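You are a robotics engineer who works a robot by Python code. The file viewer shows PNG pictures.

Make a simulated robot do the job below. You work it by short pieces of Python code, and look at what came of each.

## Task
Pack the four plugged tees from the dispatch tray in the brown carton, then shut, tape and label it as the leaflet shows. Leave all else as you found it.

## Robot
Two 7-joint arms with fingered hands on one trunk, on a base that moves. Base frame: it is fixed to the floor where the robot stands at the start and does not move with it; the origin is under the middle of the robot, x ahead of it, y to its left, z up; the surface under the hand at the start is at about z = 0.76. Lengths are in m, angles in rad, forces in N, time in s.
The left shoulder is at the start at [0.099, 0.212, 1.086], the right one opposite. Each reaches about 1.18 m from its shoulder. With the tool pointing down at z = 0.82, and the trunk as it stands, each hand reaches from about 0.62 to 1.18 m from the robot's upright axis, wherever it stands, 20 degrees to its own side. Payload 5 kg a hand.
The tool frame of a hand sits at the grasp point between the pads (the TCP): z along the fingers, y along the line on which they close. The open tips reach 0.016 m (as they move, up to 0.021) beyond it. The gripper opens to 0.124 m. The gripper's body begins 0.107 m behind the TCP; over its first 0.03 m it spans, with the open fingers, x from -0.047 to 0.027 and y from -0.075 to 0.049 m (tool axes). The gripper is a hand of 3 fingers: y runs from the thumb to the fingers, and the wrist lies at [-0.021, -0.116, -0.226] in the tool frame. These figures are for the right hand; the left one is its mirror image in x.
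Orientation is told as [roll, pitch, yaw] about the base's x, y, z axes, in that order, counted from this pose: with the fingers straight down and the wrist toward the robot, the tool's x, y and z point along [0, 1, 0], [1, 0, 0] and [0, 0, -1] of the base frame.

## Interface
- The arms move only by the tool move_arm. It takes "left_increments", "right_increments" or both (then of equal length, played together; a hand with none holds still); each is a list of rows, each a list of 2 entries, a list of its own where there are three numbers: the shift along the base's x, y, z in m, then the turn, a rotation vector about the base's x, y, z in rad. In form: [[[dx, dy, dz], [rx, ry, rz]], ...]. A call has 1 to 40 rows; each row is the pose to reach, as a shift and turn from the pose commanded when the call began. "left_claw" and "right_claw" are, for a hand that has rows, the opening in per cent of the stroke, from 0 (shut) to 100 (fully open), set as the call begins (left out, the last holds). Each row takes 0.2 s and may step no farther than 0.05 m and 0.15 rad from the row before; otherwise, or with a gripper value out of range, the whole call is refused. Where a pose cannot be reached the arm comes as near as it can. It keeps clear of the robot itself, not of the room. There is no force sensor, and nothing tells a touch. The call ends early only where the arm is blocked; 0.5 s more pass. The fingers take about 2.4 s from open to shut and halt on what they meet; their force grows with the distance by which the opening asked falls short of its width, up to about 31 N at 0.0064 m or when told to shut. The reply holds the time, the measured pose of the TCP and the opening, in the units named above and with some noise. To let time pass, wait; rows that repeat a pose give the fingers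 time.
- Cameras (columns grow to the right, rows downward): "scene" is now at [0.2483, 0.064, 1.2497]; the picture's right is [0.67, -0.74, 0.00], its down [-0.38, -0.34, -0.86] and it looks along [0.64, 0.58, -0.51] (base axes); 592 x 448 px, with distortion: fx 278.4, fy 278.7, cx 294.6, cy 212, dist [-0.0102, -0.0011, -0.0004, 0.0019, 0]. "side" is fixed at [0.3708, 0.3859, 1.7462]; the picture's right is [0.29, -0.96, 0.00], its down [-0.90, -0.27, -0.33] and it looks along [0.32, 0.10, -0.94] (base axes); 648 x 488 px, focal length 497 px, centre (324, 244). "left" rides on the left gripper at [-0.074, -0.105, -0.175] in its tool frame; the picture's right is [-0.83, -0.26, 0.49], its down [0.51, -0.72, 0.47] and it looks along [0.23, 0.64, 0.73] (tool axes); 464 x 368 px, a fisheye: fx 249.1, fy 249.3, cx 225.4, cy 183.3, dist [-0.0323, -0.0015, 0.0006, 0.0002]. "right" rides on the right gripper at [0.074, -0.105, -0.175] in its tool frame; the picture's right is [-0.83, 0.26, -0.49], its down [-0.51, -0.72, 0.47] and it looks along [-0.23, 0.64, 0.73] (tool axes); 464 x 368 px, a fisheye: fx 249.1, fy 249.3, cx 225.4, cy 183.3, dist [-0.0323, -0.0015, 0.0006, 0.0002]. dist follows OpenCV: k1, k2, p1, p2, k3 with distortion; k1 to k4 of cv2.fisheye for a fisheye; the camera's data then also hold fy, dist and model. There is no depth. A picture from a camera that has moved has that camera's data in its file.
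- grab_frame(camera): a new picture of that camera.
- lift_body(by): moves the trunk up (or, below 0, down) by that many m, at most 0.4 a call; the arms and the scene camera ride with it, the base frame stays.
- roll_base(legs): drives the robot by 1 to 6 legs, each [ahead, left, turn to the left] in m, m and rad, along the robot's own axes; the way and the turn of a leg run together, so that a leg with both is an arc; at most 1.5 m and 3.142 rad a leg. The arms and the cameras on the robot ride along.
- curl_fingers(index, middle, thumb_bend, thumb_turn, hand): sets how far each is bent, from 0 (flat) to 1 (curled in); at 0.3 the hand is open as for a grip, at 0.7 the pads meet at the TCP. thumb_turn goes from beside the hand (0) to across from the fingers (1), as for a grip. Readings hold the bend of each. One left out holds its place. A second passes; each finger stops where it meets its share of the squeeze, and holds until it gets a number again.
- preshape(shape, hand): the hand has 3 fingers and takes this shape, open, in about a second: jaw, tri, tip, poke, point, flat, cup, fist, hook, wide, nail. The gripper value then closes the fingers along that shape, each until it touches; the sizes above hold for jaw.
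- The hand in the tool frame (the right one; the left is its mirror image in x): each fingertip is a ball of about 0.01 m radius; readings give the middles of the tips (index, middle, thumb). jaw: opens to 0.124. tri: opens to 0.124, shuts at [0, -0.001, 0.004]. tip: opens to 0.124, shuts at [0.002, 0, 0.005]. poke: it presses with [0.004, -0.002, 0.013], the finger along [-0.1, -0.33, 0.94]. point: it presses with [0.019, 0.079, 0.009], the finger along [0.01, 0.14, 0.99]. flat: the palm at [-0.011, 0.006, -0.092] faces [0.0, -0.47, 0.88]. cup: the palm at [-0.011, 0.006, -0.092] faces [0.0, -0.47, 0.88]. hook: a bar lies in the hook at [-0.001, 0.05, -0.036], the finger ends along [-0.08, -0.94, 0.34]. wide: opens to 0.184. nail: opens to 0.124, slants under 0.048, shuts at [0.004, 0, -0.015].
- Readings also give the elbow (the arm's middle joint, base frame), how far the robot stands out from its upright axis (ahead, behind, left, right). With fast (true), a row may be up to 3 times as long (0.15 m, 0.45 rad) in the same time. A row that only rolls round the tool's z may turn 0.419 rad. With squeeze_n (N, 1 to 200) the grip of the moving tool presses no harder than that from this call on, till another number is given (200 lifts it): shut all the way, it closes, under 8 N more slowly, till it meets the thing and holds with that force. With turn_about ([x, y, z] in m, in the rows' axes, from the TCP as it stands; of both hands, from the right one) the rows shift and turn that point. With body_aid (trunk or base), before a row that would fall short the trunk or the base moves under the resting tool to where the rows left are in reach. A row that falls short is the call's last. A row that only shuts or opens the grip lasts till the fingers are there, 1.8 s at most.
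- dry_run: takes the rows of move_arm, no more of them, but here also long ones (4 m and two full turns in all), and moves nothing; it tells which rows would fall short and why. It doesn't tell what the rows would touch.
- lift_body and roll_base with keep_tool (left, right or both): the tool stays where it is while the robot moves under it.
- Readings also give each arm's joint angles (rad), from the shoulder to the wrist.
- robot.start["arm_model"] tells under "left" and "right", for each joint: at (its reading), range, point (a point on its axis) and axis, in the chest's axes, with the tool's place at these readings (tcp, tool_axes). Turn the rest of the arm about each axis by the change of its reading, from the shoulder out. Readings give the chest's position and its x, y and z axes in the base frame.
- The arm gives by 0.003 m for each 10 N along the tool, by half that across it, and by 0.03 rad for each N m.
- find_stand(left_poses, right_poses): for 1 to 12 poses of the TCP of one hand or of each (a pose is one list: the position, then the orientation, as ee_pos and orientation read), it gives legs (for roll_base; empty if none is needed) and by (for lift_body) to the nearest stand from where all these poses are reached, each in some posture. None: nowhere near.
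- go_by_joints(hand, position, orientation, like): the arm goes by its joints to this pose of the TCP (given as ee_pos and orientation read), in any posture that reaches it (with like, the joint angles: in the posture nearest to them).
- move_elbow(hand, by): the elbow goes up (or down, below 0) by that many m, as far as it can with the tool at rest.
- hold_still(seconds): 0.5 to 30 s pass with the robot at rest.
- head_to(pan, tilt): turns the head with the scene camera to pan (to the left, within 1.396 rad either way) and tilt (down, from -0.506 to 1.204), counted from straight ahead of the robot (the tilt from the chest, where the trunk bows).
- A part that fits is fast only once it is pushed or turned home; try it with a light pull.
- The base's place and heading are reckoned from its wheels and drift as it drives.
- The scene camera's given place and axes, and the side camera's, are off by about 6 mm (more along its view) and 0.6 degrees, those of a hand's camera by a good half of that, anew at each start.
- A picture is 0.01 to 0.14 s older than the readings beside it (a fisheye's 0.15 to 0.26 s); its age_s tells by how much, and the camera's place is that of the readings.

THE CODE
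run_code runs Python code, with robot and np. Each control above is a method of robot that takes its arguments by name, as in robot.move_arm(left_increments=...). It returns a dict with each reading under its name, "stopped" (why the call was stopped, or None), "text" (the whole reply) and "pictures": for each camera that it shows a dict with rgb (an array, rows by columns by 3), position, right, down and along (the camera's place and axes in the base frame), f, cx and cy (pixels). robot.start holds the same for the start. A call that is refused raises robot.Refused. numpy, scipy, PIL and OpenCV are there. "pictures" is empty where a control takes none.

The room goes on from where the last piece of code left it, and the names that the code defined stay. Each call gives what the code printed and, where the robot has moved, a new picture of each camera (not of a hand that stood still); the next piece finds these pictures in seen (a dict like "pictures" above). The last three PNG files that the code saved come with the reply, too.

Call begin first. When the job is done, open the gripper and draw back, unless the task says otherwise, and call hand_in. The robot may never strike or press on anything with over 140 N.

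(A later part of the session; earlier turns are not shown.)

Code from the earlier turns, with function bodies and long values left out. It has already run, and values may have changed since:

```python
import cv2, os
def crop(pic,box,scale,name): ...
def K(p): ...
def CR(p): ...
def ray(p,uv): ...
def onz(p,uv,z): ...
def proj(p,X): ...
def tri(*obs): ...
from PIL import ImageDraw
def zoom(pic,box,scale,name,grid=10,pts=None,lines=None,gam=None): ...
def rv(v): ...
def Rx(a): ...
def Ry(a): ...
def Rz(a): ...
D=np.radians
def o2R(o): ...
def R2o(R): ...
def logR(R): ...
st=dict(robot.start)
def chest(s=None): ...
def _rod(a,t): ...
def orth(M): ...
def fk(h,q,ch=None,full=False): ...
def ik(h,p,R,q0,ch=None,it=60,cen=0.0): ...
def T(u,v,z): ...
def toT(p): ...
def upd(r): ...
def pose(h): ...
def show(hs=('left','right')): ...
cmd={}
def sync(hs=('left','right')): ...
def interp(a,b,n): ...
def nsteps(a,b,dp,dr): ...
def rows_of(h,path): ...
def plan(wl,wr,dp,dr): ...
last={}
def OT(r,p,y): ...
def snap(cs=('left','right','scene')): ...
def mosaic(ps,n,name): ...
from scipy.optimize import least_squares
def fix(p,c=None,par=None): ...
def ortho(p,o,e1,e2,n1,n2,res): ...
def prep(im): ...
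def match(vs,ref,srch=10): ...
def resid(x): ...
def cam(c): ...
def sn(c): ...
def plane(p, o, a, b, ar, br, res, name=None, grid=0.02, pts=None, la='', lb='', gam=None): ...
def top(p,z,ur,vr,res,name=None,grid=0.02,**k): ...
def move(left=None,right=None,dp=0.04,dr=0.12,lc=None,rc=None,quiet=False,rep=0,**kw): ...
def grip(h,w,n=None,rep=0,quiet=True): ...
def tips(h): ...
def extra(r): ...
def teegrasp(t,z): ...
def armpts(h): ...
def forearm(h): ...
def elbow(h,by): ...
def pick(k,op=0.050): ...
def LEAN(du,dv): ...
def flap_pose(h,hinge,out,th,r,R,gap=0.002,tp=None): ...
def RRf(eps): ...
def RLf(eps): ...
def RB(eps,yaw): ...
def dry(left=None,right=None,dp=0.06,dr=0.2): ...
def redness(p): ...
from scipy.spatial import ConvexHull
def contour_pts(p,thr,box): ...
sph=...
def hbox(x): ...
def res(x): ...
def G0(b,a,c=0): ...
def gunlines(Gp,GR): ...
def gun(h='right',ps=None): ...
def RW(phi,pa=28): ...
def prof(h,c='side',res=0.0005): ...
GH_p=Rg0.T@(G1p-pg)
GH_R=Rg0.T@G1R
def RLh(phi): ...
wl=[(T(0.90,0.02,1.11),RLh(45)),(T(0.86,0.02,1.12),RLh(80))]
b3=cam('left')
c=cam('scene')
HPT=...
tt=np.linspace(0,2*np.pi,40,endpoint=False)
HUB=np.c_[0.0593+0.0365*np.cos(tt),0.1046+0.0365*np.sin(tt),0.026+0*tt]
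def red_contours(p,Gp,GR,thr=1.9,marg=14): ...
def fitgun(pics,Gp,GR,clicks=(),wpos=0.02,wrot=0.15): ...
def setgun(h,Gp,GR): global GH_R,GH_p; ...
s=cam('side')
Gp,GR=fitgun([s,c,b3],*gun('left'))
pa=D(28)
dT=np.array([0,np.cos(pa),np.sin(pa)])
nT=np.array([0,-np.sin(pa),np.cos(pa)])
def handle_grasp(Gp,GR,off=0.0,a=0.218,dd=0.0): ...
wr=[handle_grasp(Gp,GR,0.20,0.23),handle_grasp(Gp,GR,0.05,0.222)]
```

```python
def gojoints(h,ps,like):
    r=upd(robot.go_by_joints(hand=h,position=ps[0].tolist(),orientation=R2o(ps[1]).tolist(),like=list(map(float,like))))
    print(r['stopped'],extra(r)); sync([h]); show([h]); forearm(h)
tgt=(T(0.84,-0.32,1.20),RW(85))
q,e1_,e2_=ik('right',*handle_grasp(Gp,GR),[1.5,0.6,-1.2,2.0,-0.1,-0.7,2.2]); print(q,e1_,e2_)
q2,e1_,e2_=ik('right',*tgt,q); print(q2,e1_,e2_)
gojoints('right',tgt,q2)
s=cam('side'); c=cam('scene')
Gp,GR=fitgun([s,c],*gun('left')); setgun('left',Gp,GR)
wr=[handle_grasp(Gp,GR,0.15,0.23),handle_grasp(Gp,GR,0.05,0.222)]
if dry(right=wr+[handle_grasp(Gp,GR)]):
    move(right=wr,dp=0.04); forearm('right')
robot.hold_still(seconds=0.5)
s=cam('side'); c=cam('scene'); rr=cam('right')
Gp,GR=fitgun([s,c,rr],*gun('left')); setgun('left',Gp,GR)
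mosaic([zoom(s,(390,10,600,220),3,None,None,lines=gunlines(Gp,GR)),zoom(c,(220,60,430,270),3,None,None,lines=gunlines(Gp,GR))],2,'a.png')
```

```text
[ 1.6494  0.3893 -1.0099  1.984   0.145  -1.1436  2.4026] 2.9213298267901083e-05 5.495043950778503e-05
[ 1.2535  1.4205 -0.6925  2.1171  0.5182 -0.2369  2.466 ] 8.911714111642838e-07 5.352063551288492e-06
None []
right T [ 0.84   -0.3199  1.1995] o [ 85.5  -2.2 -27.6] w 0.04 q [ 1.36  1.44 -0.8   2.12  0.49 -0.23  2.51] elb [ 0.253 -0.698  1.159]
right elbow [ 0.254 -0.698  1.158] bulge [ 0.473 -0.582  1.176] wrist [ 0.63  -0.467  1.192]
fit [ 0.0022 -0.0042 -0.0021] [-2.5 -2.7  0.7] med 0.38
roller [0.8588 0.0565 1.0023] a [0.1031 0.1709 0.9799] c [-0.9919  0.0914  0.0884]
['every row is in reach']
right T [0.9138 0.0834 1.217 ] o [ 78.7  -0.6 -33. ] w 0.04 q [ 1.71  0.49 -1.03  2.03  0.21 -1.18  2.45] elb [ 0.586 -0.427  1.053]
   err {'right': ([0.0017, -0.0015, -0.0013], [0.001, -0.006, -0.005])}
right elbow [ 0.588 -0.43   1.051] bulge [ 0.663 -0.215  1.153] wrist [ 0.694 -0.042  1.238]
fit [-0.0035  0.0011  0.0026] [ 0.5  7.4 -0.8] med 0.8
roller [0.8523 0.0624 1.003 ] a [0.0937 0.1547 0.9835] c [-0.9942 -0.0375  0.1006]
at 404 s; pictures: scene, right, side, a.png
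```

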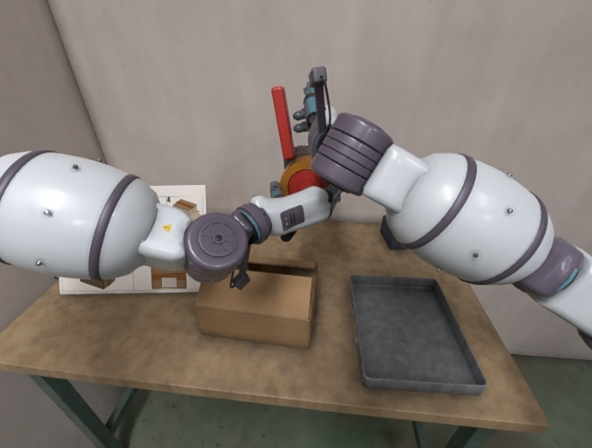

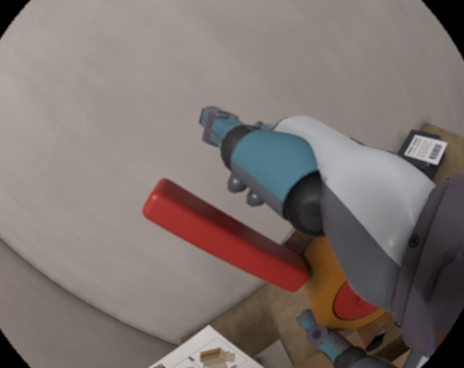

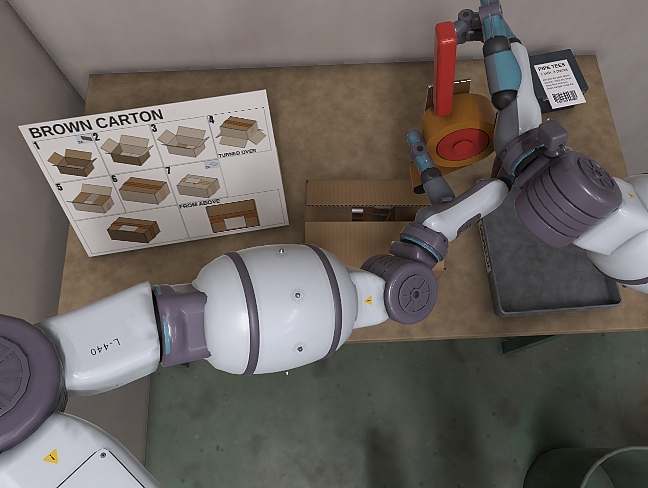

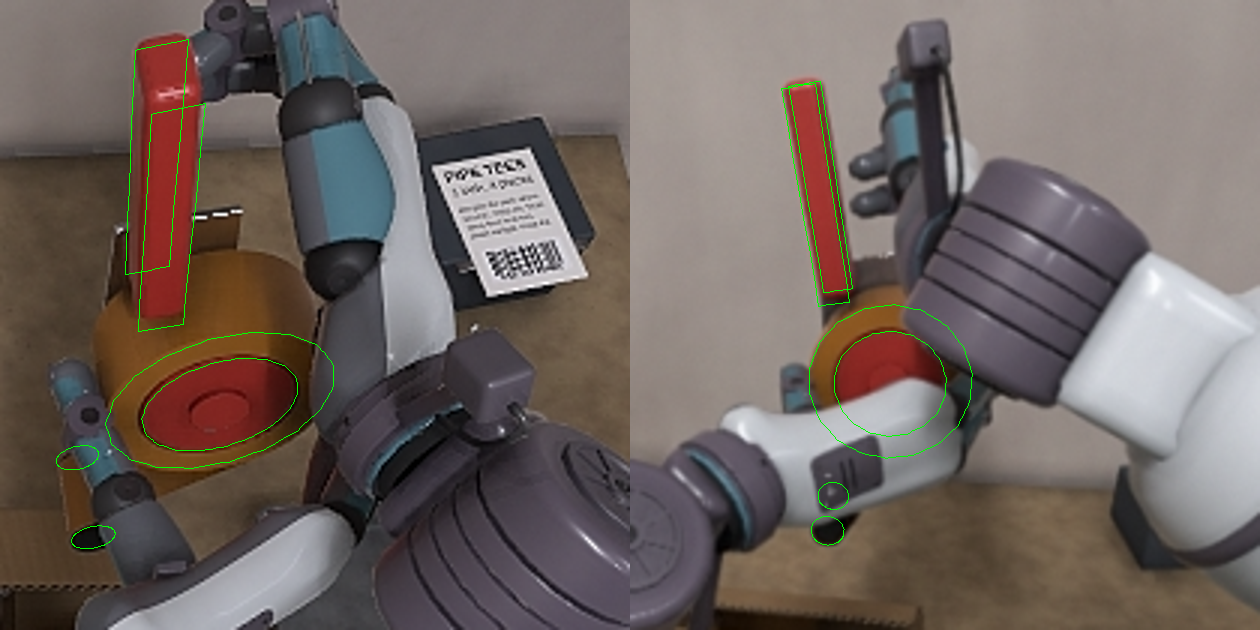

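```python
GRm=GR@rv([0,D(-4),0]); hc=np.array([0.0304,0.218,0]); Gpm=Gp+GR@hc-GRm@hc
setgun('left',Gpm,GRm)
move(right=handle_grasp(Gpm,GRm,0.006,0.218),dp=0.008,dr=0.05,rep=2)
robot.hold_still(seconds=0.5)
s=cam('side'); c=cam('scene'); rr=cam('right')
mosaic([zoom(s,(390,0,540,150),4,None,None),zoom(c,(240,60,390,210),4,None,None),zoom(rr,(140,80,340,280),3,None,None,lines=gunlines(Gpm,GRm))],2,'a.png')
```

```text
roller [0.8544 0.0625 1.0028] a [0.0937 0.1547 0.9835] c [-0.9955  0.0315  0.0899]
right T [0.9069 0.1317 1.2097] o [ 79.7   0.4 -29.3] w 0.04 q [ 1.7   0.43 -1.06  1.99  0.2  -1.15  2.46] elb [ 0.596 -0.401  1.049]
   err {'right': ([0.0005, -0.0001, 0.0012], [0.002, 0.0, 0.002])}
at 407 s; pictures: scene, right, side, a.png
```

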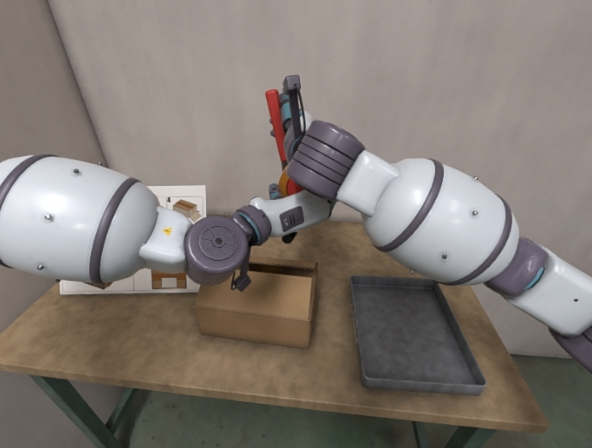

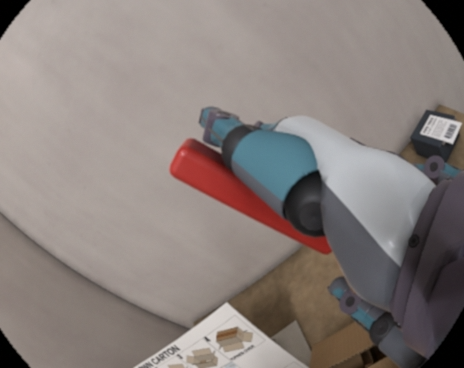

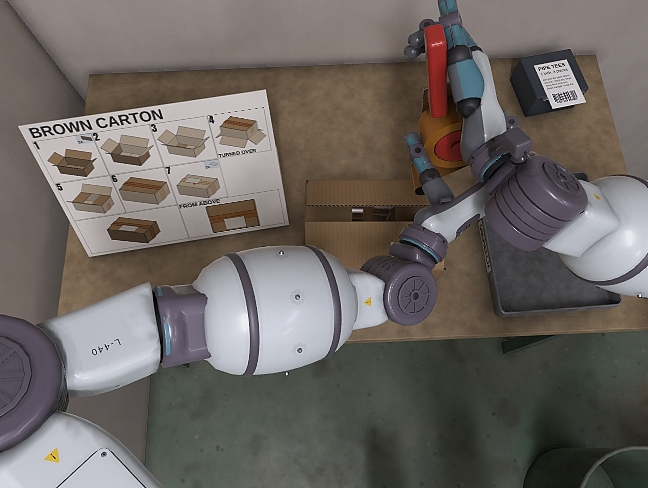

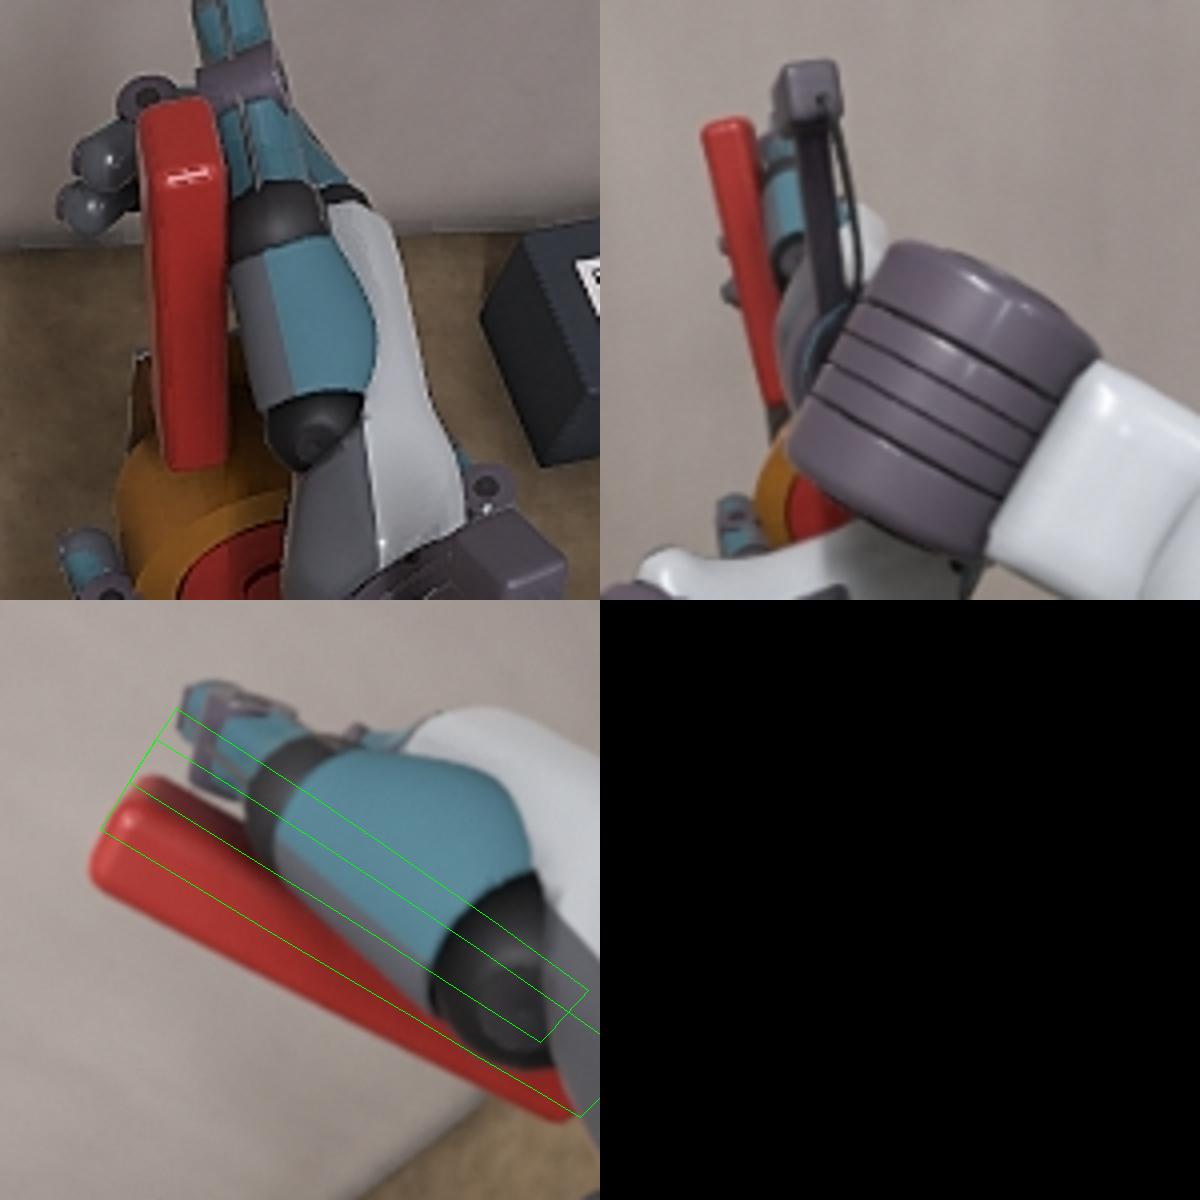

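```python
p,R=cmd['right']; piv=p+R@(np.array([0.04,0.007,-0.0795])); ax=R@dT
def rot_about(ps,piv,ax,ang):
    Q=rv(np.array(ax)*D(ang)); return (piv+Q@(ps[0]-piv),Q@ps[1])
# lower edge (-x) must move along +n
sg=np.sign(np.cross(ax,-R[:,0])@(R@nT))
move(right=rot_about(cmd['right'],piv,ax,sg*5.5),dr=0.03,rep=1)
grip('right',0,rep=8)
robot.hold_still(seconds=1)
s=cam('side'); c=cam('scene'); rr=cam('right')
mosaic([zoom(s,(390,0,540,150),4,None,None),zoom(c,(240,60,390,210),4,None,None),zoom(rr,(140,80,340,280),3,None,None)],3,'a.png')
print(st['left_fingertips'])
```

```text
right T [0.9076 0.1357 1.2156] o [ 84.4   3.  -29.7] w 0.04 q [ 1.66  0.4  -1.02  1.99  0.14 -1.12  2.52] elb [ 0.594 -0.389  1.029]
   err {'right': ([0.0004, -0.0007, 0.0005], [0.0, 0.002, 0.001])}
right width 0.0109 bend [0.85, 0.89, 0.77, 0.12] tips [[0.0113, 0.0084, -0.0472], [-0.0145, 0.0031, -0.0511], [0.0627, 0.0594, -0.0519]]
[[-0.0091, 0.0649, 0.0051], [0.0148, 0.0541, 0.0071], [-0.0001, -0.0678, 0.0029]]
at 412 s; pictures: scene, right, side, a.png
```

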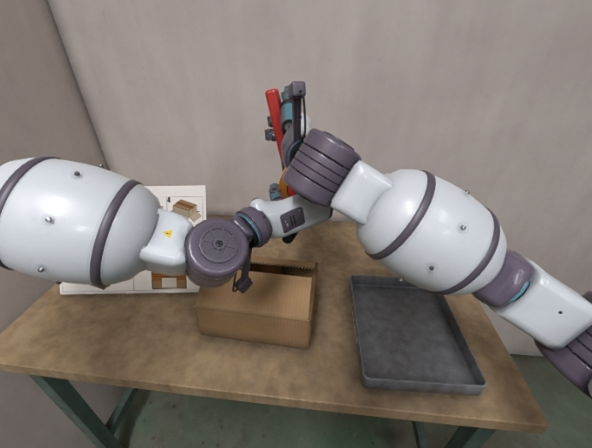

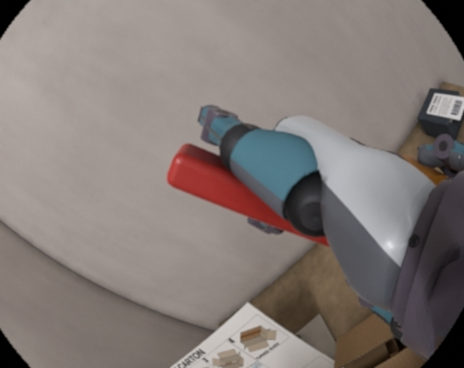

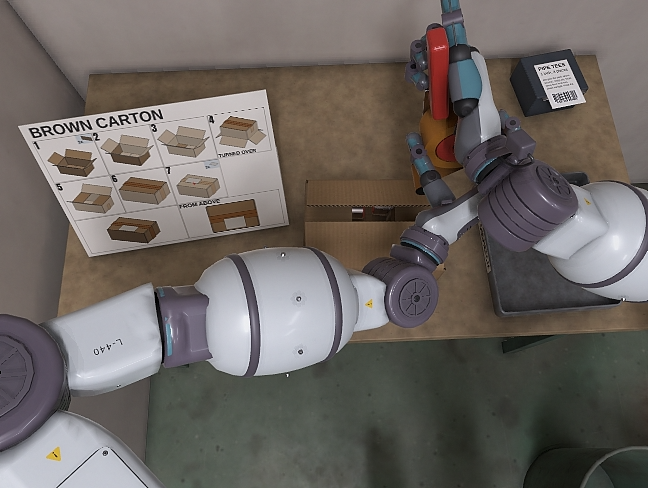

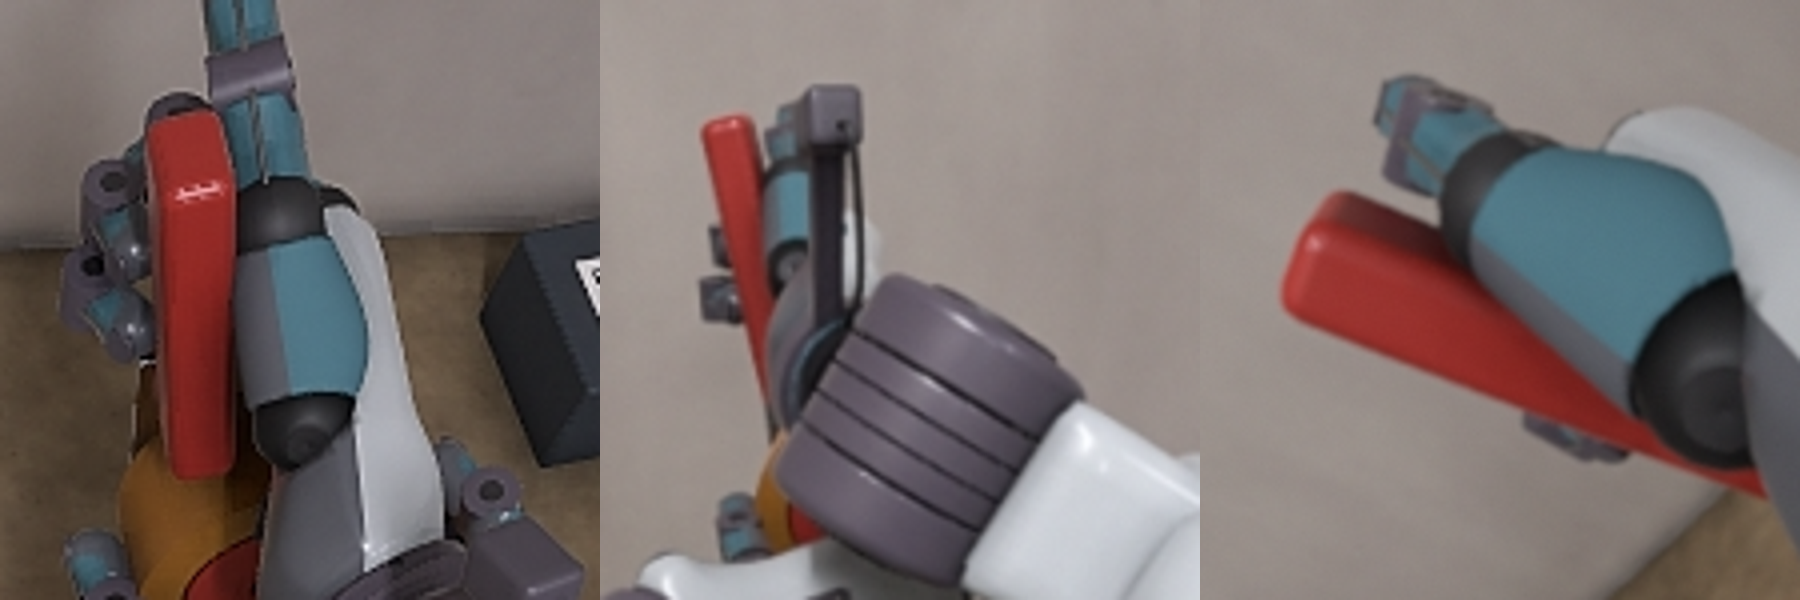

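```python
def inhand(Gp,GR,h='right'):
    p,R=pose(h)
    for a in(0.18,0.218,0.26):
        x=R.T@(Gp+GR@np.array([0.0304,a,0])-p); y=x-np.array([0,0.006,-0.092]); print('a',a,'x %.4f d %.4f n %.4f'%(x[0],y@dT,y@nT))
    M=R.T@GR; print('twist deg',np.degrees(np.arctan2(-M[:,2]@nT,-M[:,2]@dT)).round(1))
Gp,GR=fitgun([s,c,rr,cam('left')],*gun('left')); inhand(Gp,GR)
setgun('left',Gp,GR)
mosaic([zoom(s,(390,0,540,200),3,None,None,lines=gunlines(Gp,GR)),zoom(rr,(140,80,340,280),3,None,None,lines=gunlines(Gp,GR)),zoom(last['left'],(80,130,400,340),2,None,None,lines=gunlines(Gp,GR))],3,'a.png')
```

```text
fit [-0.0037  0.0026  0.0018] [2.2 4.2 0.1] med 2.0
a 0.18 x -0.0373 d -0.0029 n 0.0154
a 0.218 x 0.0002 d -0.0042 n 0.0210
a 0.26 x 0.0418 d -0.0057 n 0.0272
twist deg 4.1
roller [0.8539 0.0628 1.0035] a [0.0494 0.1894 0.9807] c [-0.9967 -0.0535  0.0605]
at 412 s; pictures: a.png
```

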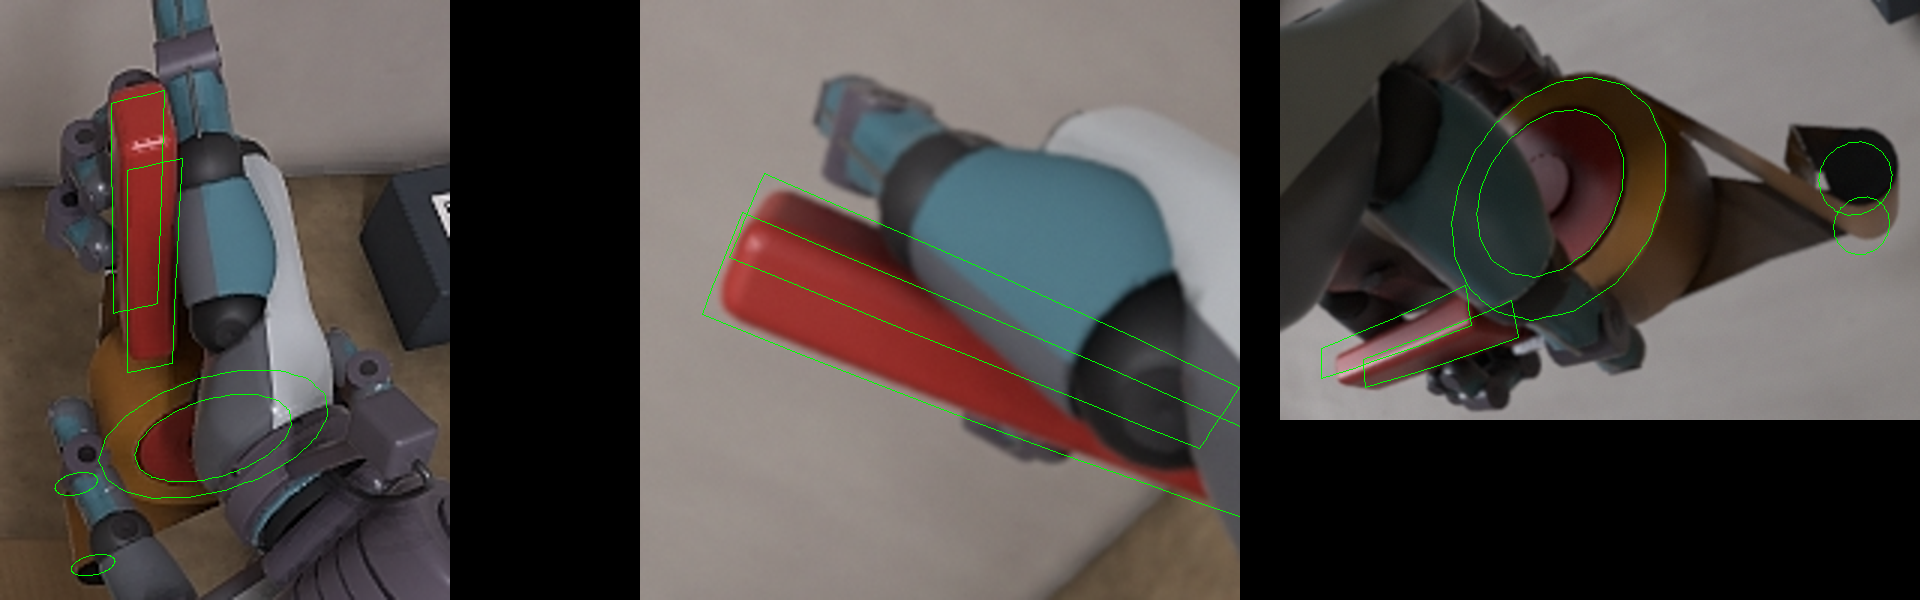

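```python
grip('right',0.08,rep=4)
p,R=cmd['right']
move(right=(p-R@(0.013*dT+0.001*nT),R),dp=0.005,rep=1)
grip('right',0,rep=8)
move(right=cmd['right'],rep=3,quiet=True); print(st['right_fingertips'],st['right_bend'])
for t in st['right_fingertips']:
    y=np.array(t)-[0,0.006,-0.092]; print('tip x %.4f d %.4f n %.4f'%(t[0],y@dT,y@nT))
s=cam('side'); c=cam('scene'); rr=cam('right'); l=cam('left')
mosaic([zoom(s,(390,0,520,130),4,None,None),zoom(rr,(140,100,320,280),3,None,None),zoom(l,(80,240,240,350),3.3,None,None,gam=0.6)],3,'a.png')
```

```text
right width 0.0257 bend [0.76, 0.74, 0.34, 0.13] tips [[0.0103, 0.0209, -0.0338], [-0.0144, 0.0227, -0.0259], [0.06, 0.0595, -0.0513]]
right T [0.8951 0.133  1.2165] o [ 84.3   3.2 -29.4] w 0.0257 q [ 1.66  0.41 -1.02  2.02  0.15 -1.14  2.53] elb [ 0.592 -0.395  1.026]
   err {'right': ([0.0008, -0.0028, 0.0002], [0.001, 0.006, 0.006])}
right width 0.0108 bend [0.84, 0.9, 0.77, 0.12] tips [[0.0108, 0.0099, -0.0442], [-0.0132, 0.0001, -0.0519], [0.063, 0.059, -0.0526]]
[[0.01, 0.01, -0.0442], [-0.0142, -0.0004, -0.0526], [0.063, 0.059, -0.0526]] [0.84, 0.91, 0.77, 0.12]
tip x 0.0100 d 0.0260 n 0.0403
tip x -0.0142 d 0.0128 n 0.0378
tip x 0.0630 d 0.0653 n 0.0099
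at 419 s; pictures: scene, right, side, a.png
```

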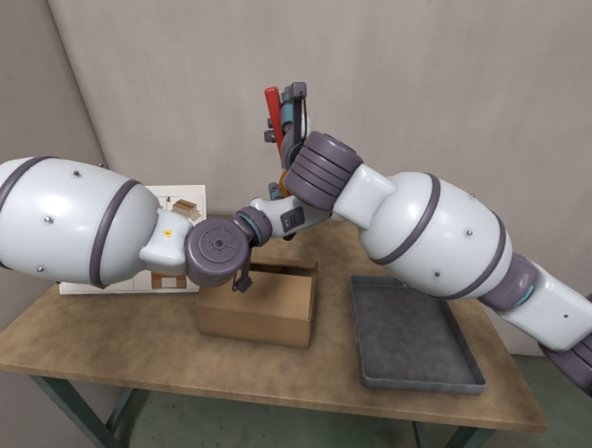

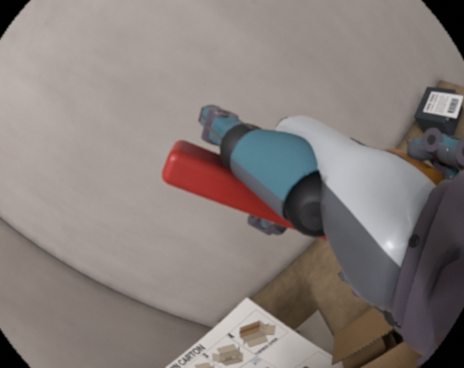

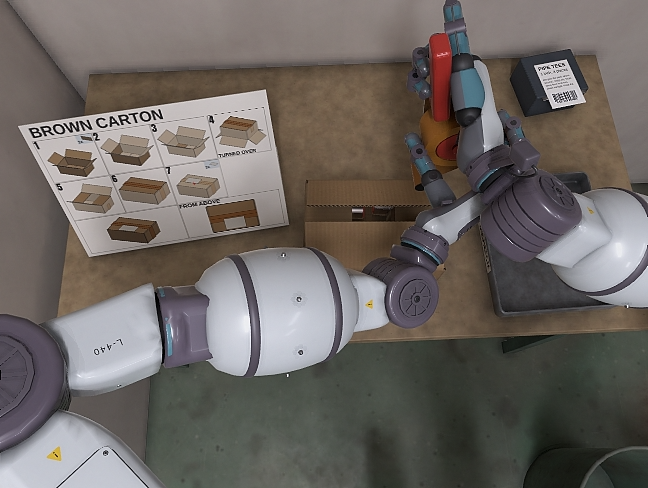

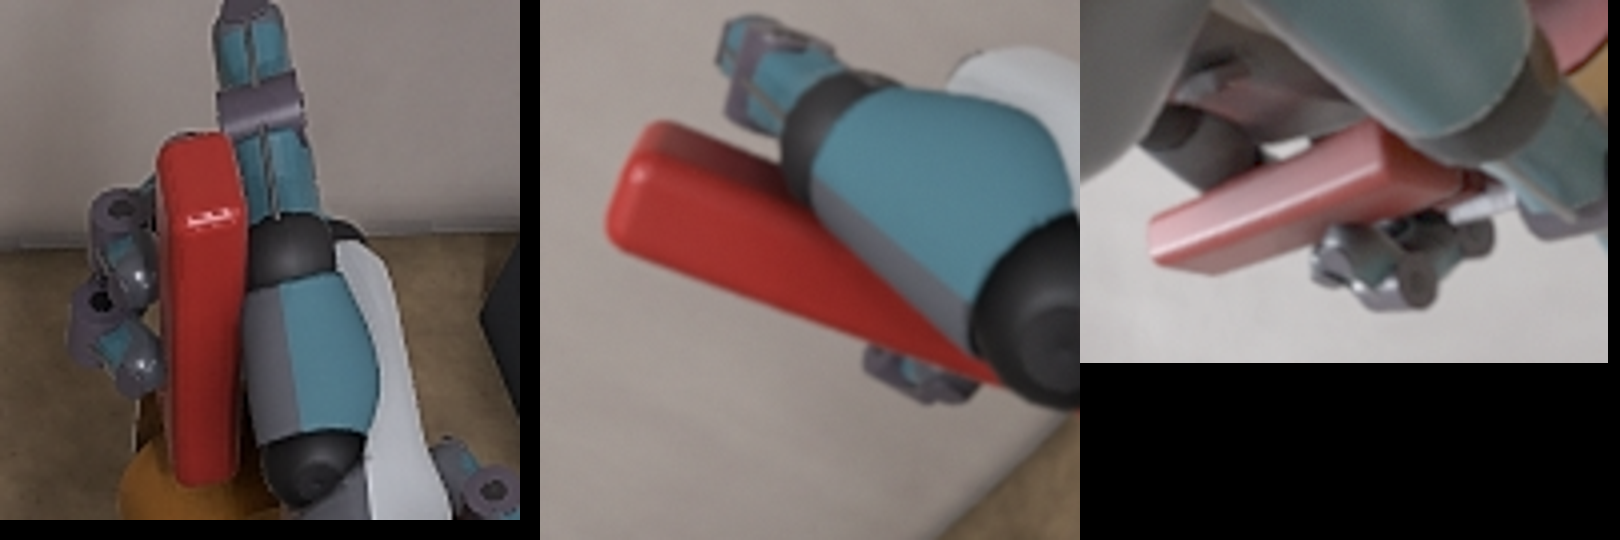

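```python
def red_contours(p,Gp,GR,thr=1.55,marg=16):
    q=proj(p,np.vstack([HPT,HUB])@GR.T+Gp); H,Wd=p['rgb'].shape[:2]
    box=np.clip(np.r_[np.floor(q.min(0))-marg,np.ceil(q.max(0))+marg],0,[Wd,H,Wd,H]).astype(int)
    if box[2]-box[0]<5 or box[3]-box[1]<5: return np.zeros((0,2))
    a=p['rgb'][box[1]:box[3],box[0]:box[2]].astype(np.float32)+3
    a=cv2.resize(a,None,fx=4,fy=4,interpolation=cv2.INTER_CUBIC)
    m=(a[...,0]/a[...,1]>thr)&(a[...,2]/a[...,1]>0.75)&(a[...,0]>40)
    m=cv2.morphologyEx(m.astype(np.uint8),cv2.MORPH_OPEN,np.ones((9,9),np.uint8))
    cs,_=cv2.findContours(m,cv2.RETR_EXTERNAL,cv2.CHAIN_APPROX_NONE)
    cs=[c[::4,0,:] for c in cs if cv2.contourArea(c)>500]
    return (np.vstack(cs)+0.5)/4-0.5+box[:2] if cs else np.zeros((0,2))
def fitgun(pics,Gp,GR,clicks=(),wpos=0.01,wrot=0.1):
    dat=[(p,red_contours(p,Gp,GR)) for p in pics]; dat=[d for d in dat if len(d[1])]
    c0=np.array([0.04,0.15,0])
    def P_(x):
        R=GR@rv(x[3:]); return Gp+GR@(c0+x[:3])-R@c0,R
    def raw(x):
        p_,R=P_(x); out=[]
        for p,c in dat:
            ds=[]
            for M in(HPT,HUB):
                H=ConvexHull(proj(p,M@R.T+p_)); ds.append((c@H.equations[:,:2].T+H.equations[:,2]).max(1))
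            ds=np.array(ds); out.append(ds[np.abs(ds).argmin(0),np.arange(len(c))])
        return out
    def res(x,k):
        p_,R=P_(x); out=[x[:3]/wpos,x[3:]/wrot]
        for d in raw(x): out.append(np.where(d>0,3*k*np.tanh(d/3/k),k*np.tanh(d/k)))
        for p,X,uv in clicks: out.append(5*(proj(p,p_+R@np.array(X))-uv))
        return np.concatenate(out)
    x=np.zeros(6)
    for k in(3,1.5,0.8): x=least_squares(res,x,args=(k,),x_scale=[.01]*3+[.05]*3).x
    print('fit',x[:3].round(4),np.degrees(x[3:]).round(1),'med',[np.median(np.abs(d)).round(2) for d in raw(x)])
    return P_(x)
Gp,GR=fitgun([s,c,rr,l],*gun('left')); inhand(Gp,GR)
setgun('left',Gp,GR)
ims=[]
for p,box,k in[(s,(390,0,540,200),3),(rr,(140,80,340,280),3),(l,(80,130,400,340),2)]:
    im=zoom(p,box,k,None,None,lines=gunlines(Gp,GR)); d=ImageDraw.Draw(im)
    for u,v in red_contours(p,Gp,GR): d.point(((u+.5-box[0])*k,(v+.5-box[1])*k),fill=(255,255,0))
    ims.append(im)
mosaic(ims,3,'a.png')
```

```text
fit [-0.0012  0.0021  0.0031] [ 2.5  0.1 -0.8] med [np.float64(1.41), np.float64(1.65), np.float64(0.92), np.float64(3.06)]
a 0.18 x -0.0331 d 0.0041 n 0.0176
a 0.218 x 0.0044 d 0.0009 n 0.0227
a 0.26 x 0.0459 d -0.0027 n 0.0284
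twist deg 4.6
roller [0.8568 0.0671 1.0056] a [0.     0.172  0.9851] c [-0.9978 -0.0652  0.0114]
at 419 s; pictures: a.png
```

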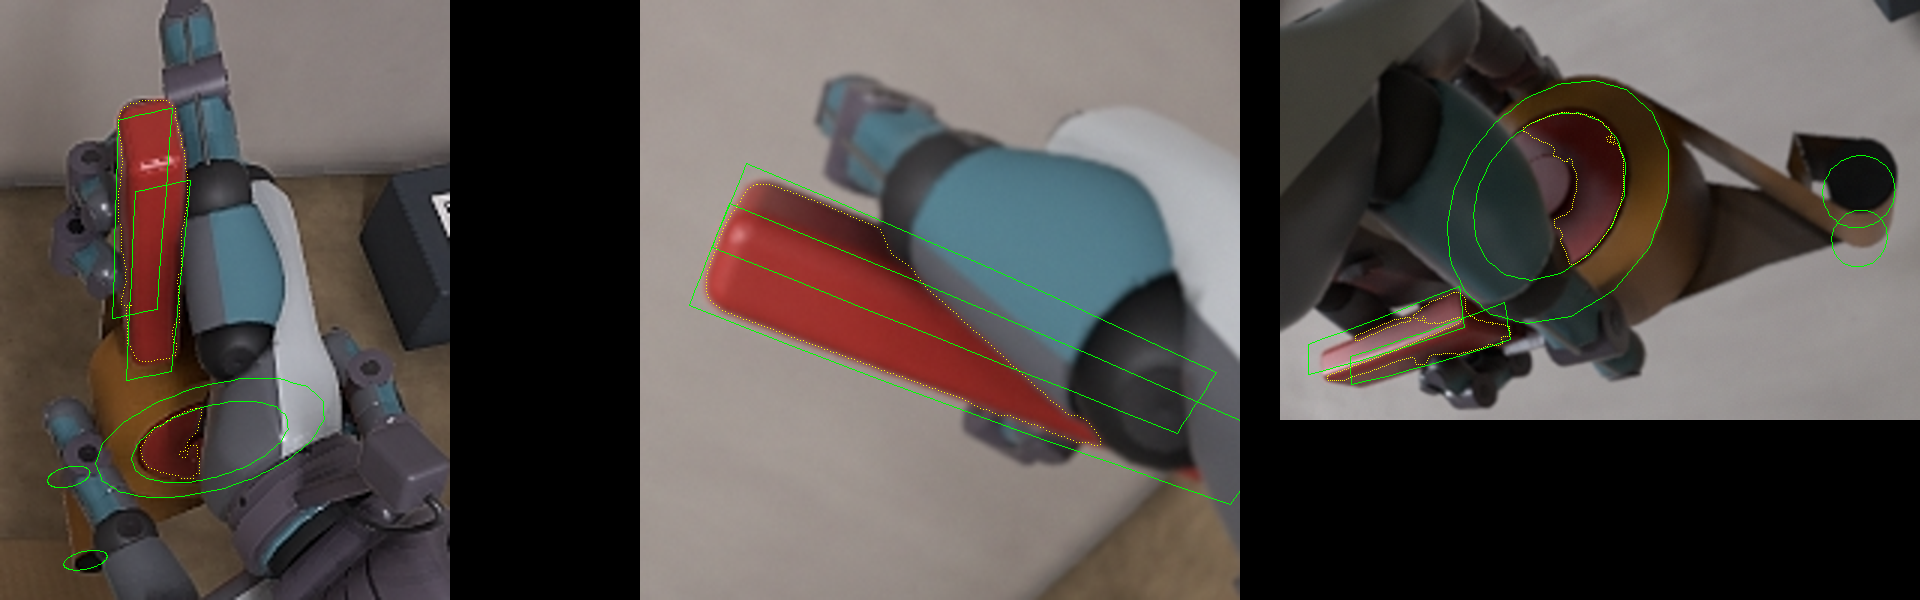

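```python
def seat(Gp,GR,off=0.0,d=0.015,n=0.0225,a=0.216,tilt=7.5,tw=4):
    # hand pose for which the handle's centre line passes (x=0,d,n), tilted toward +n with x
    ax_=np.cos(D(tilt))*np.array([1,0,0])+np.sin(D(tilt))*nT
    c_=-(rv(ax_*D(tw))@dT); b_=np.cross(ax_,c_)
    M=np.column_stack([b_,ax_,c_]); R=GR@M.T
    hc=Gp+GR@np.array([0.0304,a,0])
    return (hc-R@(np.array([0,0.006,-0.092])+d*dT+(n+off)*nT),R)
grip('right',0.11,rep=5)
p,R=cmd['right']
move(right=(p-R@(0.012*nT),R),dp=0.005,rep=2,quiet=True)
robot.hold_still(seconds=0.5)
s=cam('side'); c=cam('scene'); rr=cam('right'); l=cam('left')
Gp,GR=fitgun([s,c,rr],*gun('left')); inhand(Gp,GR); setgun('left',Gp,GR)
move(right=[seat(Gp,GR,0.012),seat(Gp,GR,0.0)],dp=0.005,dr=0.03,rep=2)
grip('right',0,rep=10)
for t in st['right_fingertips']:
    y=np.array(t)-[0,0.006,-0.092]; print('tip x %.4f d %.4f n %.4f'%(t[0],y@dT,y@nT))
s=cam('side'); c=cam('scene'); rr=cam('right'); l=cam('left')
Gp,GR=fitgun([s,c,rr],*gun('left')); inhand(Gp,GR); setgun('left',Gp,GR)
mosaic([zoom(s,(390,0,520,130),4,None,None),zoom(rr,(140,100,320,280),3,None,None),zoom(l,(80,240,240,350),3.3,None,None,gam=0.6)],3,'a.png')
```

```text
right width 0.0353 bend [0.69, 0.61, 0.75, 0.13] tips [[0.0109, 0.0343, -0.0224], [-0.0137, 0.0386, -0.0161], [0.0628, 0.0586, -0.0507]]
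fit [ 0.0052  0.006  -0.0001] [-4.9 -0.3 -0.2] med [np.float64(0.53), np.float64(1.73), np.float64(1.1)]
a 0.18 x -0.0270 d 0.0128 n 0.0249
a 0.218 x 0.0108 d 0.0127 n 0.0286
a 0.26 x 0.0526 d 0.0126 n 0.0325
twist deg 4.1
roller [0.8476 0.065  1.0139] a [0.0928 0.1531 0.9838] c [-0.994  -0.0426  0.1004]
right T [0.8941 0.1296 1.2285] o [ 86.3   3.6 -29.9] w 0.0353 q [ 1.65  0.41 -1.01  2.03  0.13 -1.14  2.56] elb [ 0.593 -0.393  1.026]
   err {'right': ([0.0004, 0.0006, 0.0012], [-0.002, -0.004, -0.005])}
right width 0.0114 bend [0.86, 0.89, 0.76, 0.13] tips [[0.01, 0.0047, -0.0447], [-0.0139, 0.0034, -0.0506], [0.0624, 0.0595, -0.0523]]
tip x 0.0100 d 0.0211 n 0.0424
tip x -0.0139 d 0.0171 n 0.0378
tip x 0.0624 d 0.0659 n 0.0099
fit [ 0.0002 -0.0035 -0.0018] [-1.1  1.1  0.5] med [np.float64(0.68), np.float64(1.25), np.float64(1.29)]
a 0.18 x -0.0371 d 0.0145 n 0.0170
a 0.218 x 0.0005 d 0.0162 n 0.0227
a 0.26 x 0.0420 d 0.0181 n 0.0290
twist deg 5.1
roller [0.8431 0.0636 1.0116] a [0.119  0.1578 0.9803] c [-0.9895 -0.0626  0.1302]
at 428 s; pictures: scene, right, side, a.png
```

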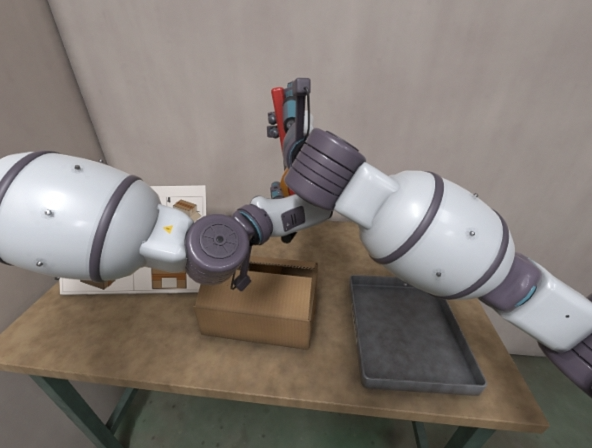

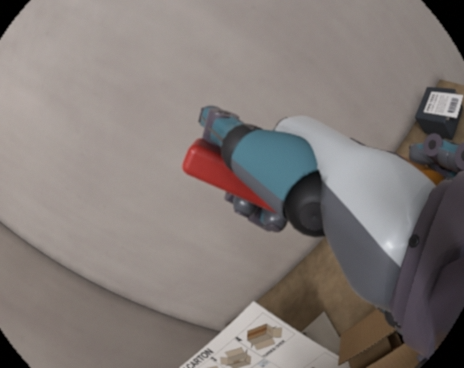

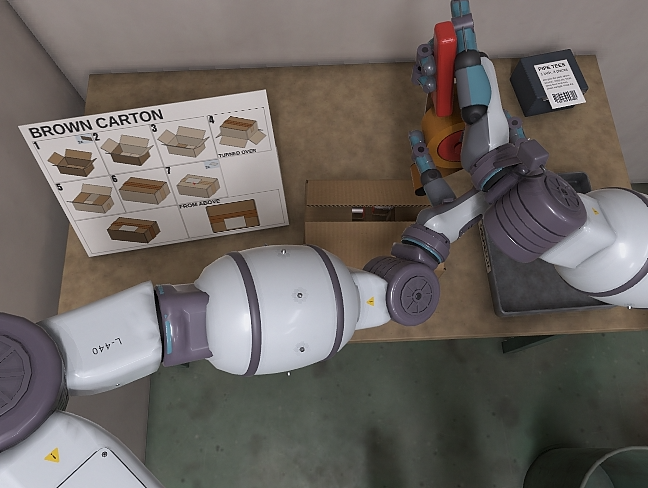

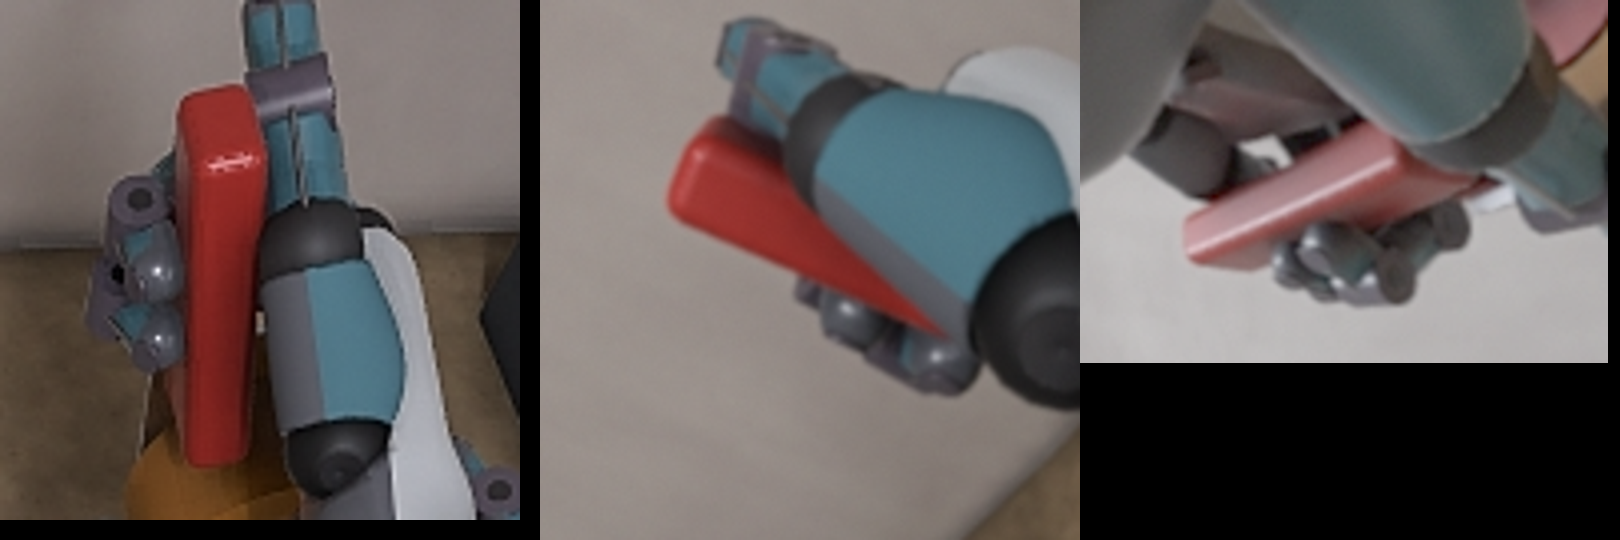

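```python
setgun('right',Gp,GR)
grip('left',0.124,rep=4)
move(left=cmd['left'],rep=3,quiet=True); print(st['left_fingertips'])
for t in st['right_fingertips']:
    y=np.array(t)-[0,0.006,-0.092]; print('tip x %.4f d %.4f n %.4f'%(t[0],y@dT,y@nT))
s=cam('side'); c=cam('scene'); rr=cam('right'); l=cam('left')
Gp,GR=fitgun([s,c,rr],*gun('right')); inhand(Gp,GR); setgun('right',Gp,GR)
mosaic([zoom(s,(390,0,540,200),3,None,None),zoom(rr,(140,100,320,280),3,None,None),zoom(l,(80,130,400,340),2,None,None,gam=0.7,lines=gunlines(Gp,GR))],3,'a.png')
```

```text
roller [0.8431 0.0636 1.0116] a [0.119  0.1578 0.9803] c [-0.9895 -0.0626  0.1302]
left width 0.1103 bend [0.34, 0.3, 0.38, 0.98] tips [[-0.0082, 0.0641, 0.0061], [0.0148, 0.071, 0.0055], [-0.001, -0.0686, 0.0021]]
[[-0.0082, 0.0641, 0.0061], [0.0148, 0.071, 0.0055], [-0.001, -0.0686, 0.0021]]
tip x 0.0098 d 0.0149 n 0.0426
tip x -0.0144 d 0.0085 n 0.0366
tip x 0.0638 d 0.0650 n 0.0102
fit [ 0.0013 -0.0005  0.0102] [-4.   8.1  1.2] med [np.float64(0.81), np.float64(1.64), np.float64(0.84)]
a 0.18 x -0.0371 d 0.0052 n 0.0154
a 0.218 x 0.0000 d 0.0093 n 0.0223
a 0.26 x 0.0410 d 0.0140 n 0.0300
twist deg 12.6
roller [0.8165 0.0646 1.0144] a [0.1902 0.1659 0.9676] c [-0.956  -0.1932  0.221 ]
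at 435 s; pictures: scene, right, side, a.png
```

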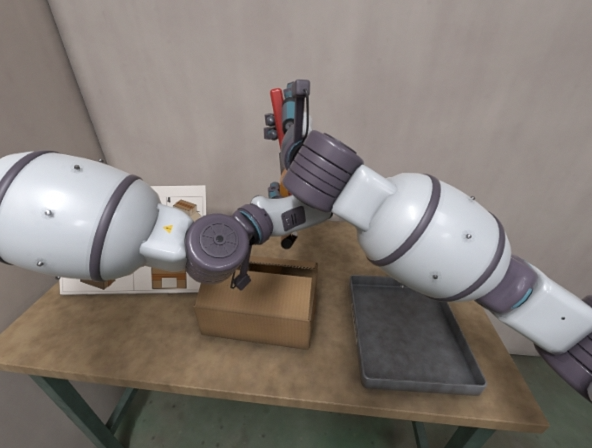

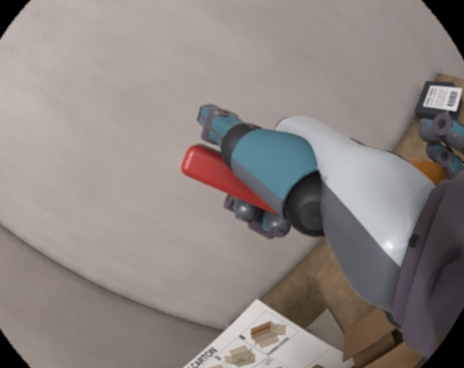

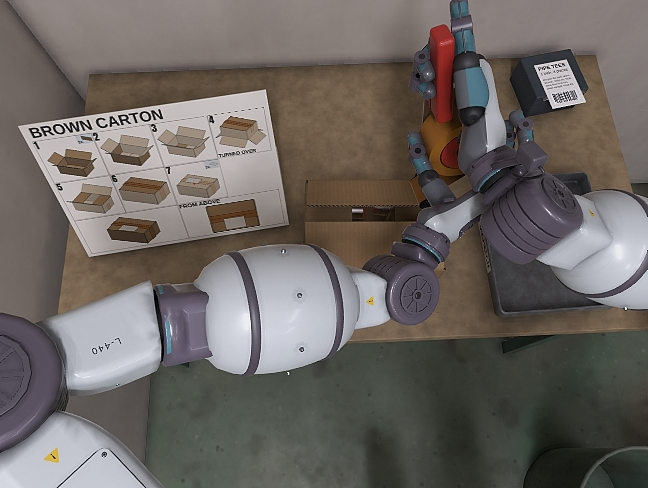

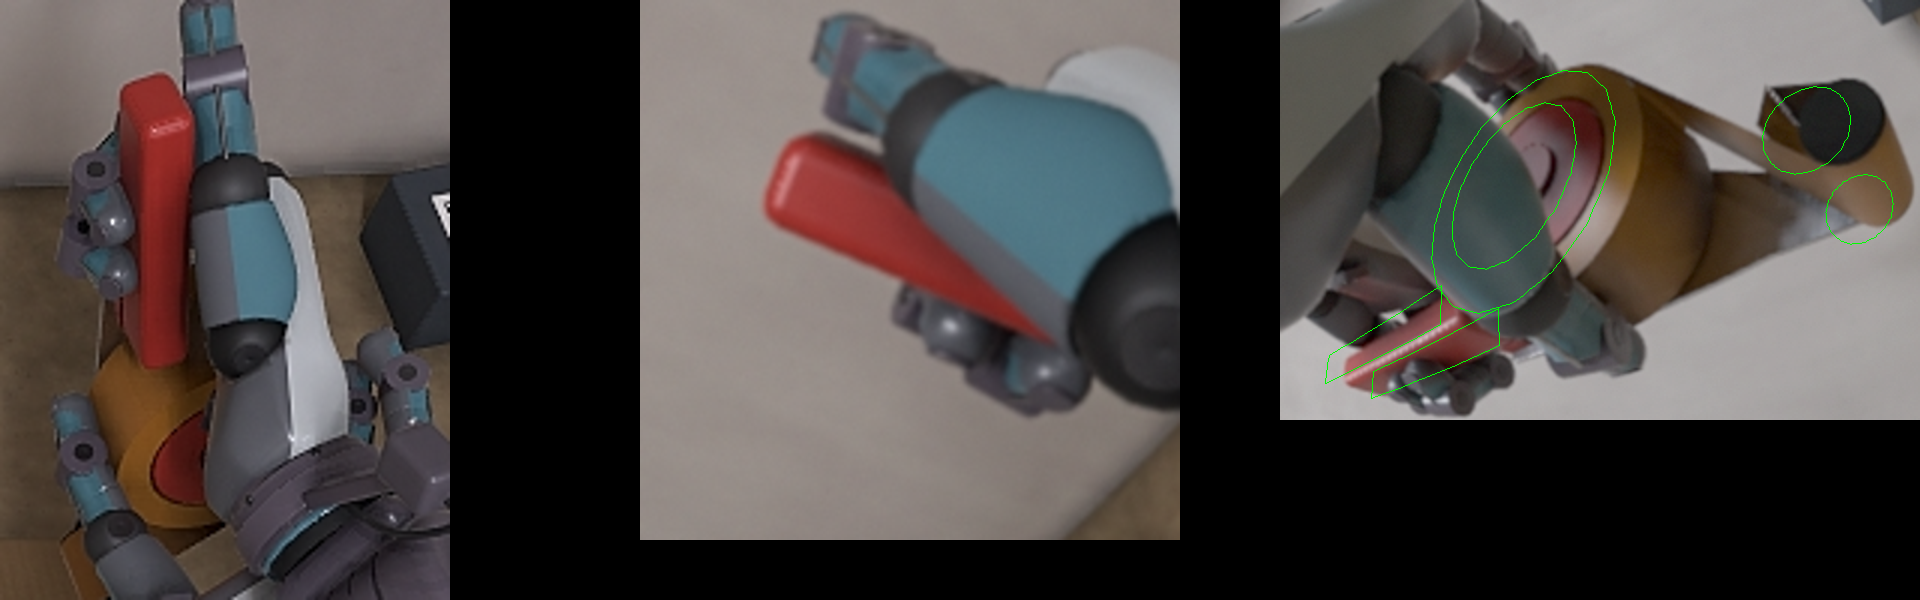

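```python
def rtips():
    print('  R tips',[(round(t[0],4),round(float((np.array(t)-[0,0.006,-0.092])@dT),4),round(float((np.array(t)-[0,0.006,-0.092])@nT),4)) for t in st['right_fingertips']])
r=upd(robot.preshape(shape='wide',hand='left')); print(st['left_fingertips'],st['left_grip_width'])
r=upd(robot.hold_still(seconds=1.5)); print(st['left_fingertips'],st['left_grip_width']); rtips()
s=cam('side'); c=cam('scene'); rr=cam('right'); l=cam('left')
mosaic([zoom(s,(390,0,540,200),3,None,None),zoom(rr,(140,100,320,280),3,None,None),zoom(l,(80,130,400,340),2,None,None,gam=0.7,lines=gunlines(Gp,GR))],3,'a.png')
```

```text
[[-0.009, 0.0993, -0.0191], [0.0154, 0.0981, -0.0152], [0.0015, -0.1026, -0.018]] 0.1777
[[-0.0089, 0.1013, -0.0191], [0.0154, 0.1005, -0.0185], [0.0002, -0.1037, -0.0201]] 0.1833
  R tips [(0.0101, 0.0093, 0.0397), (-0.0144, 0.0009, 0.0316), (0.0665, 0.0634, 0.0104)]
at 439 s; pictures: scene, left, side, a.png
```

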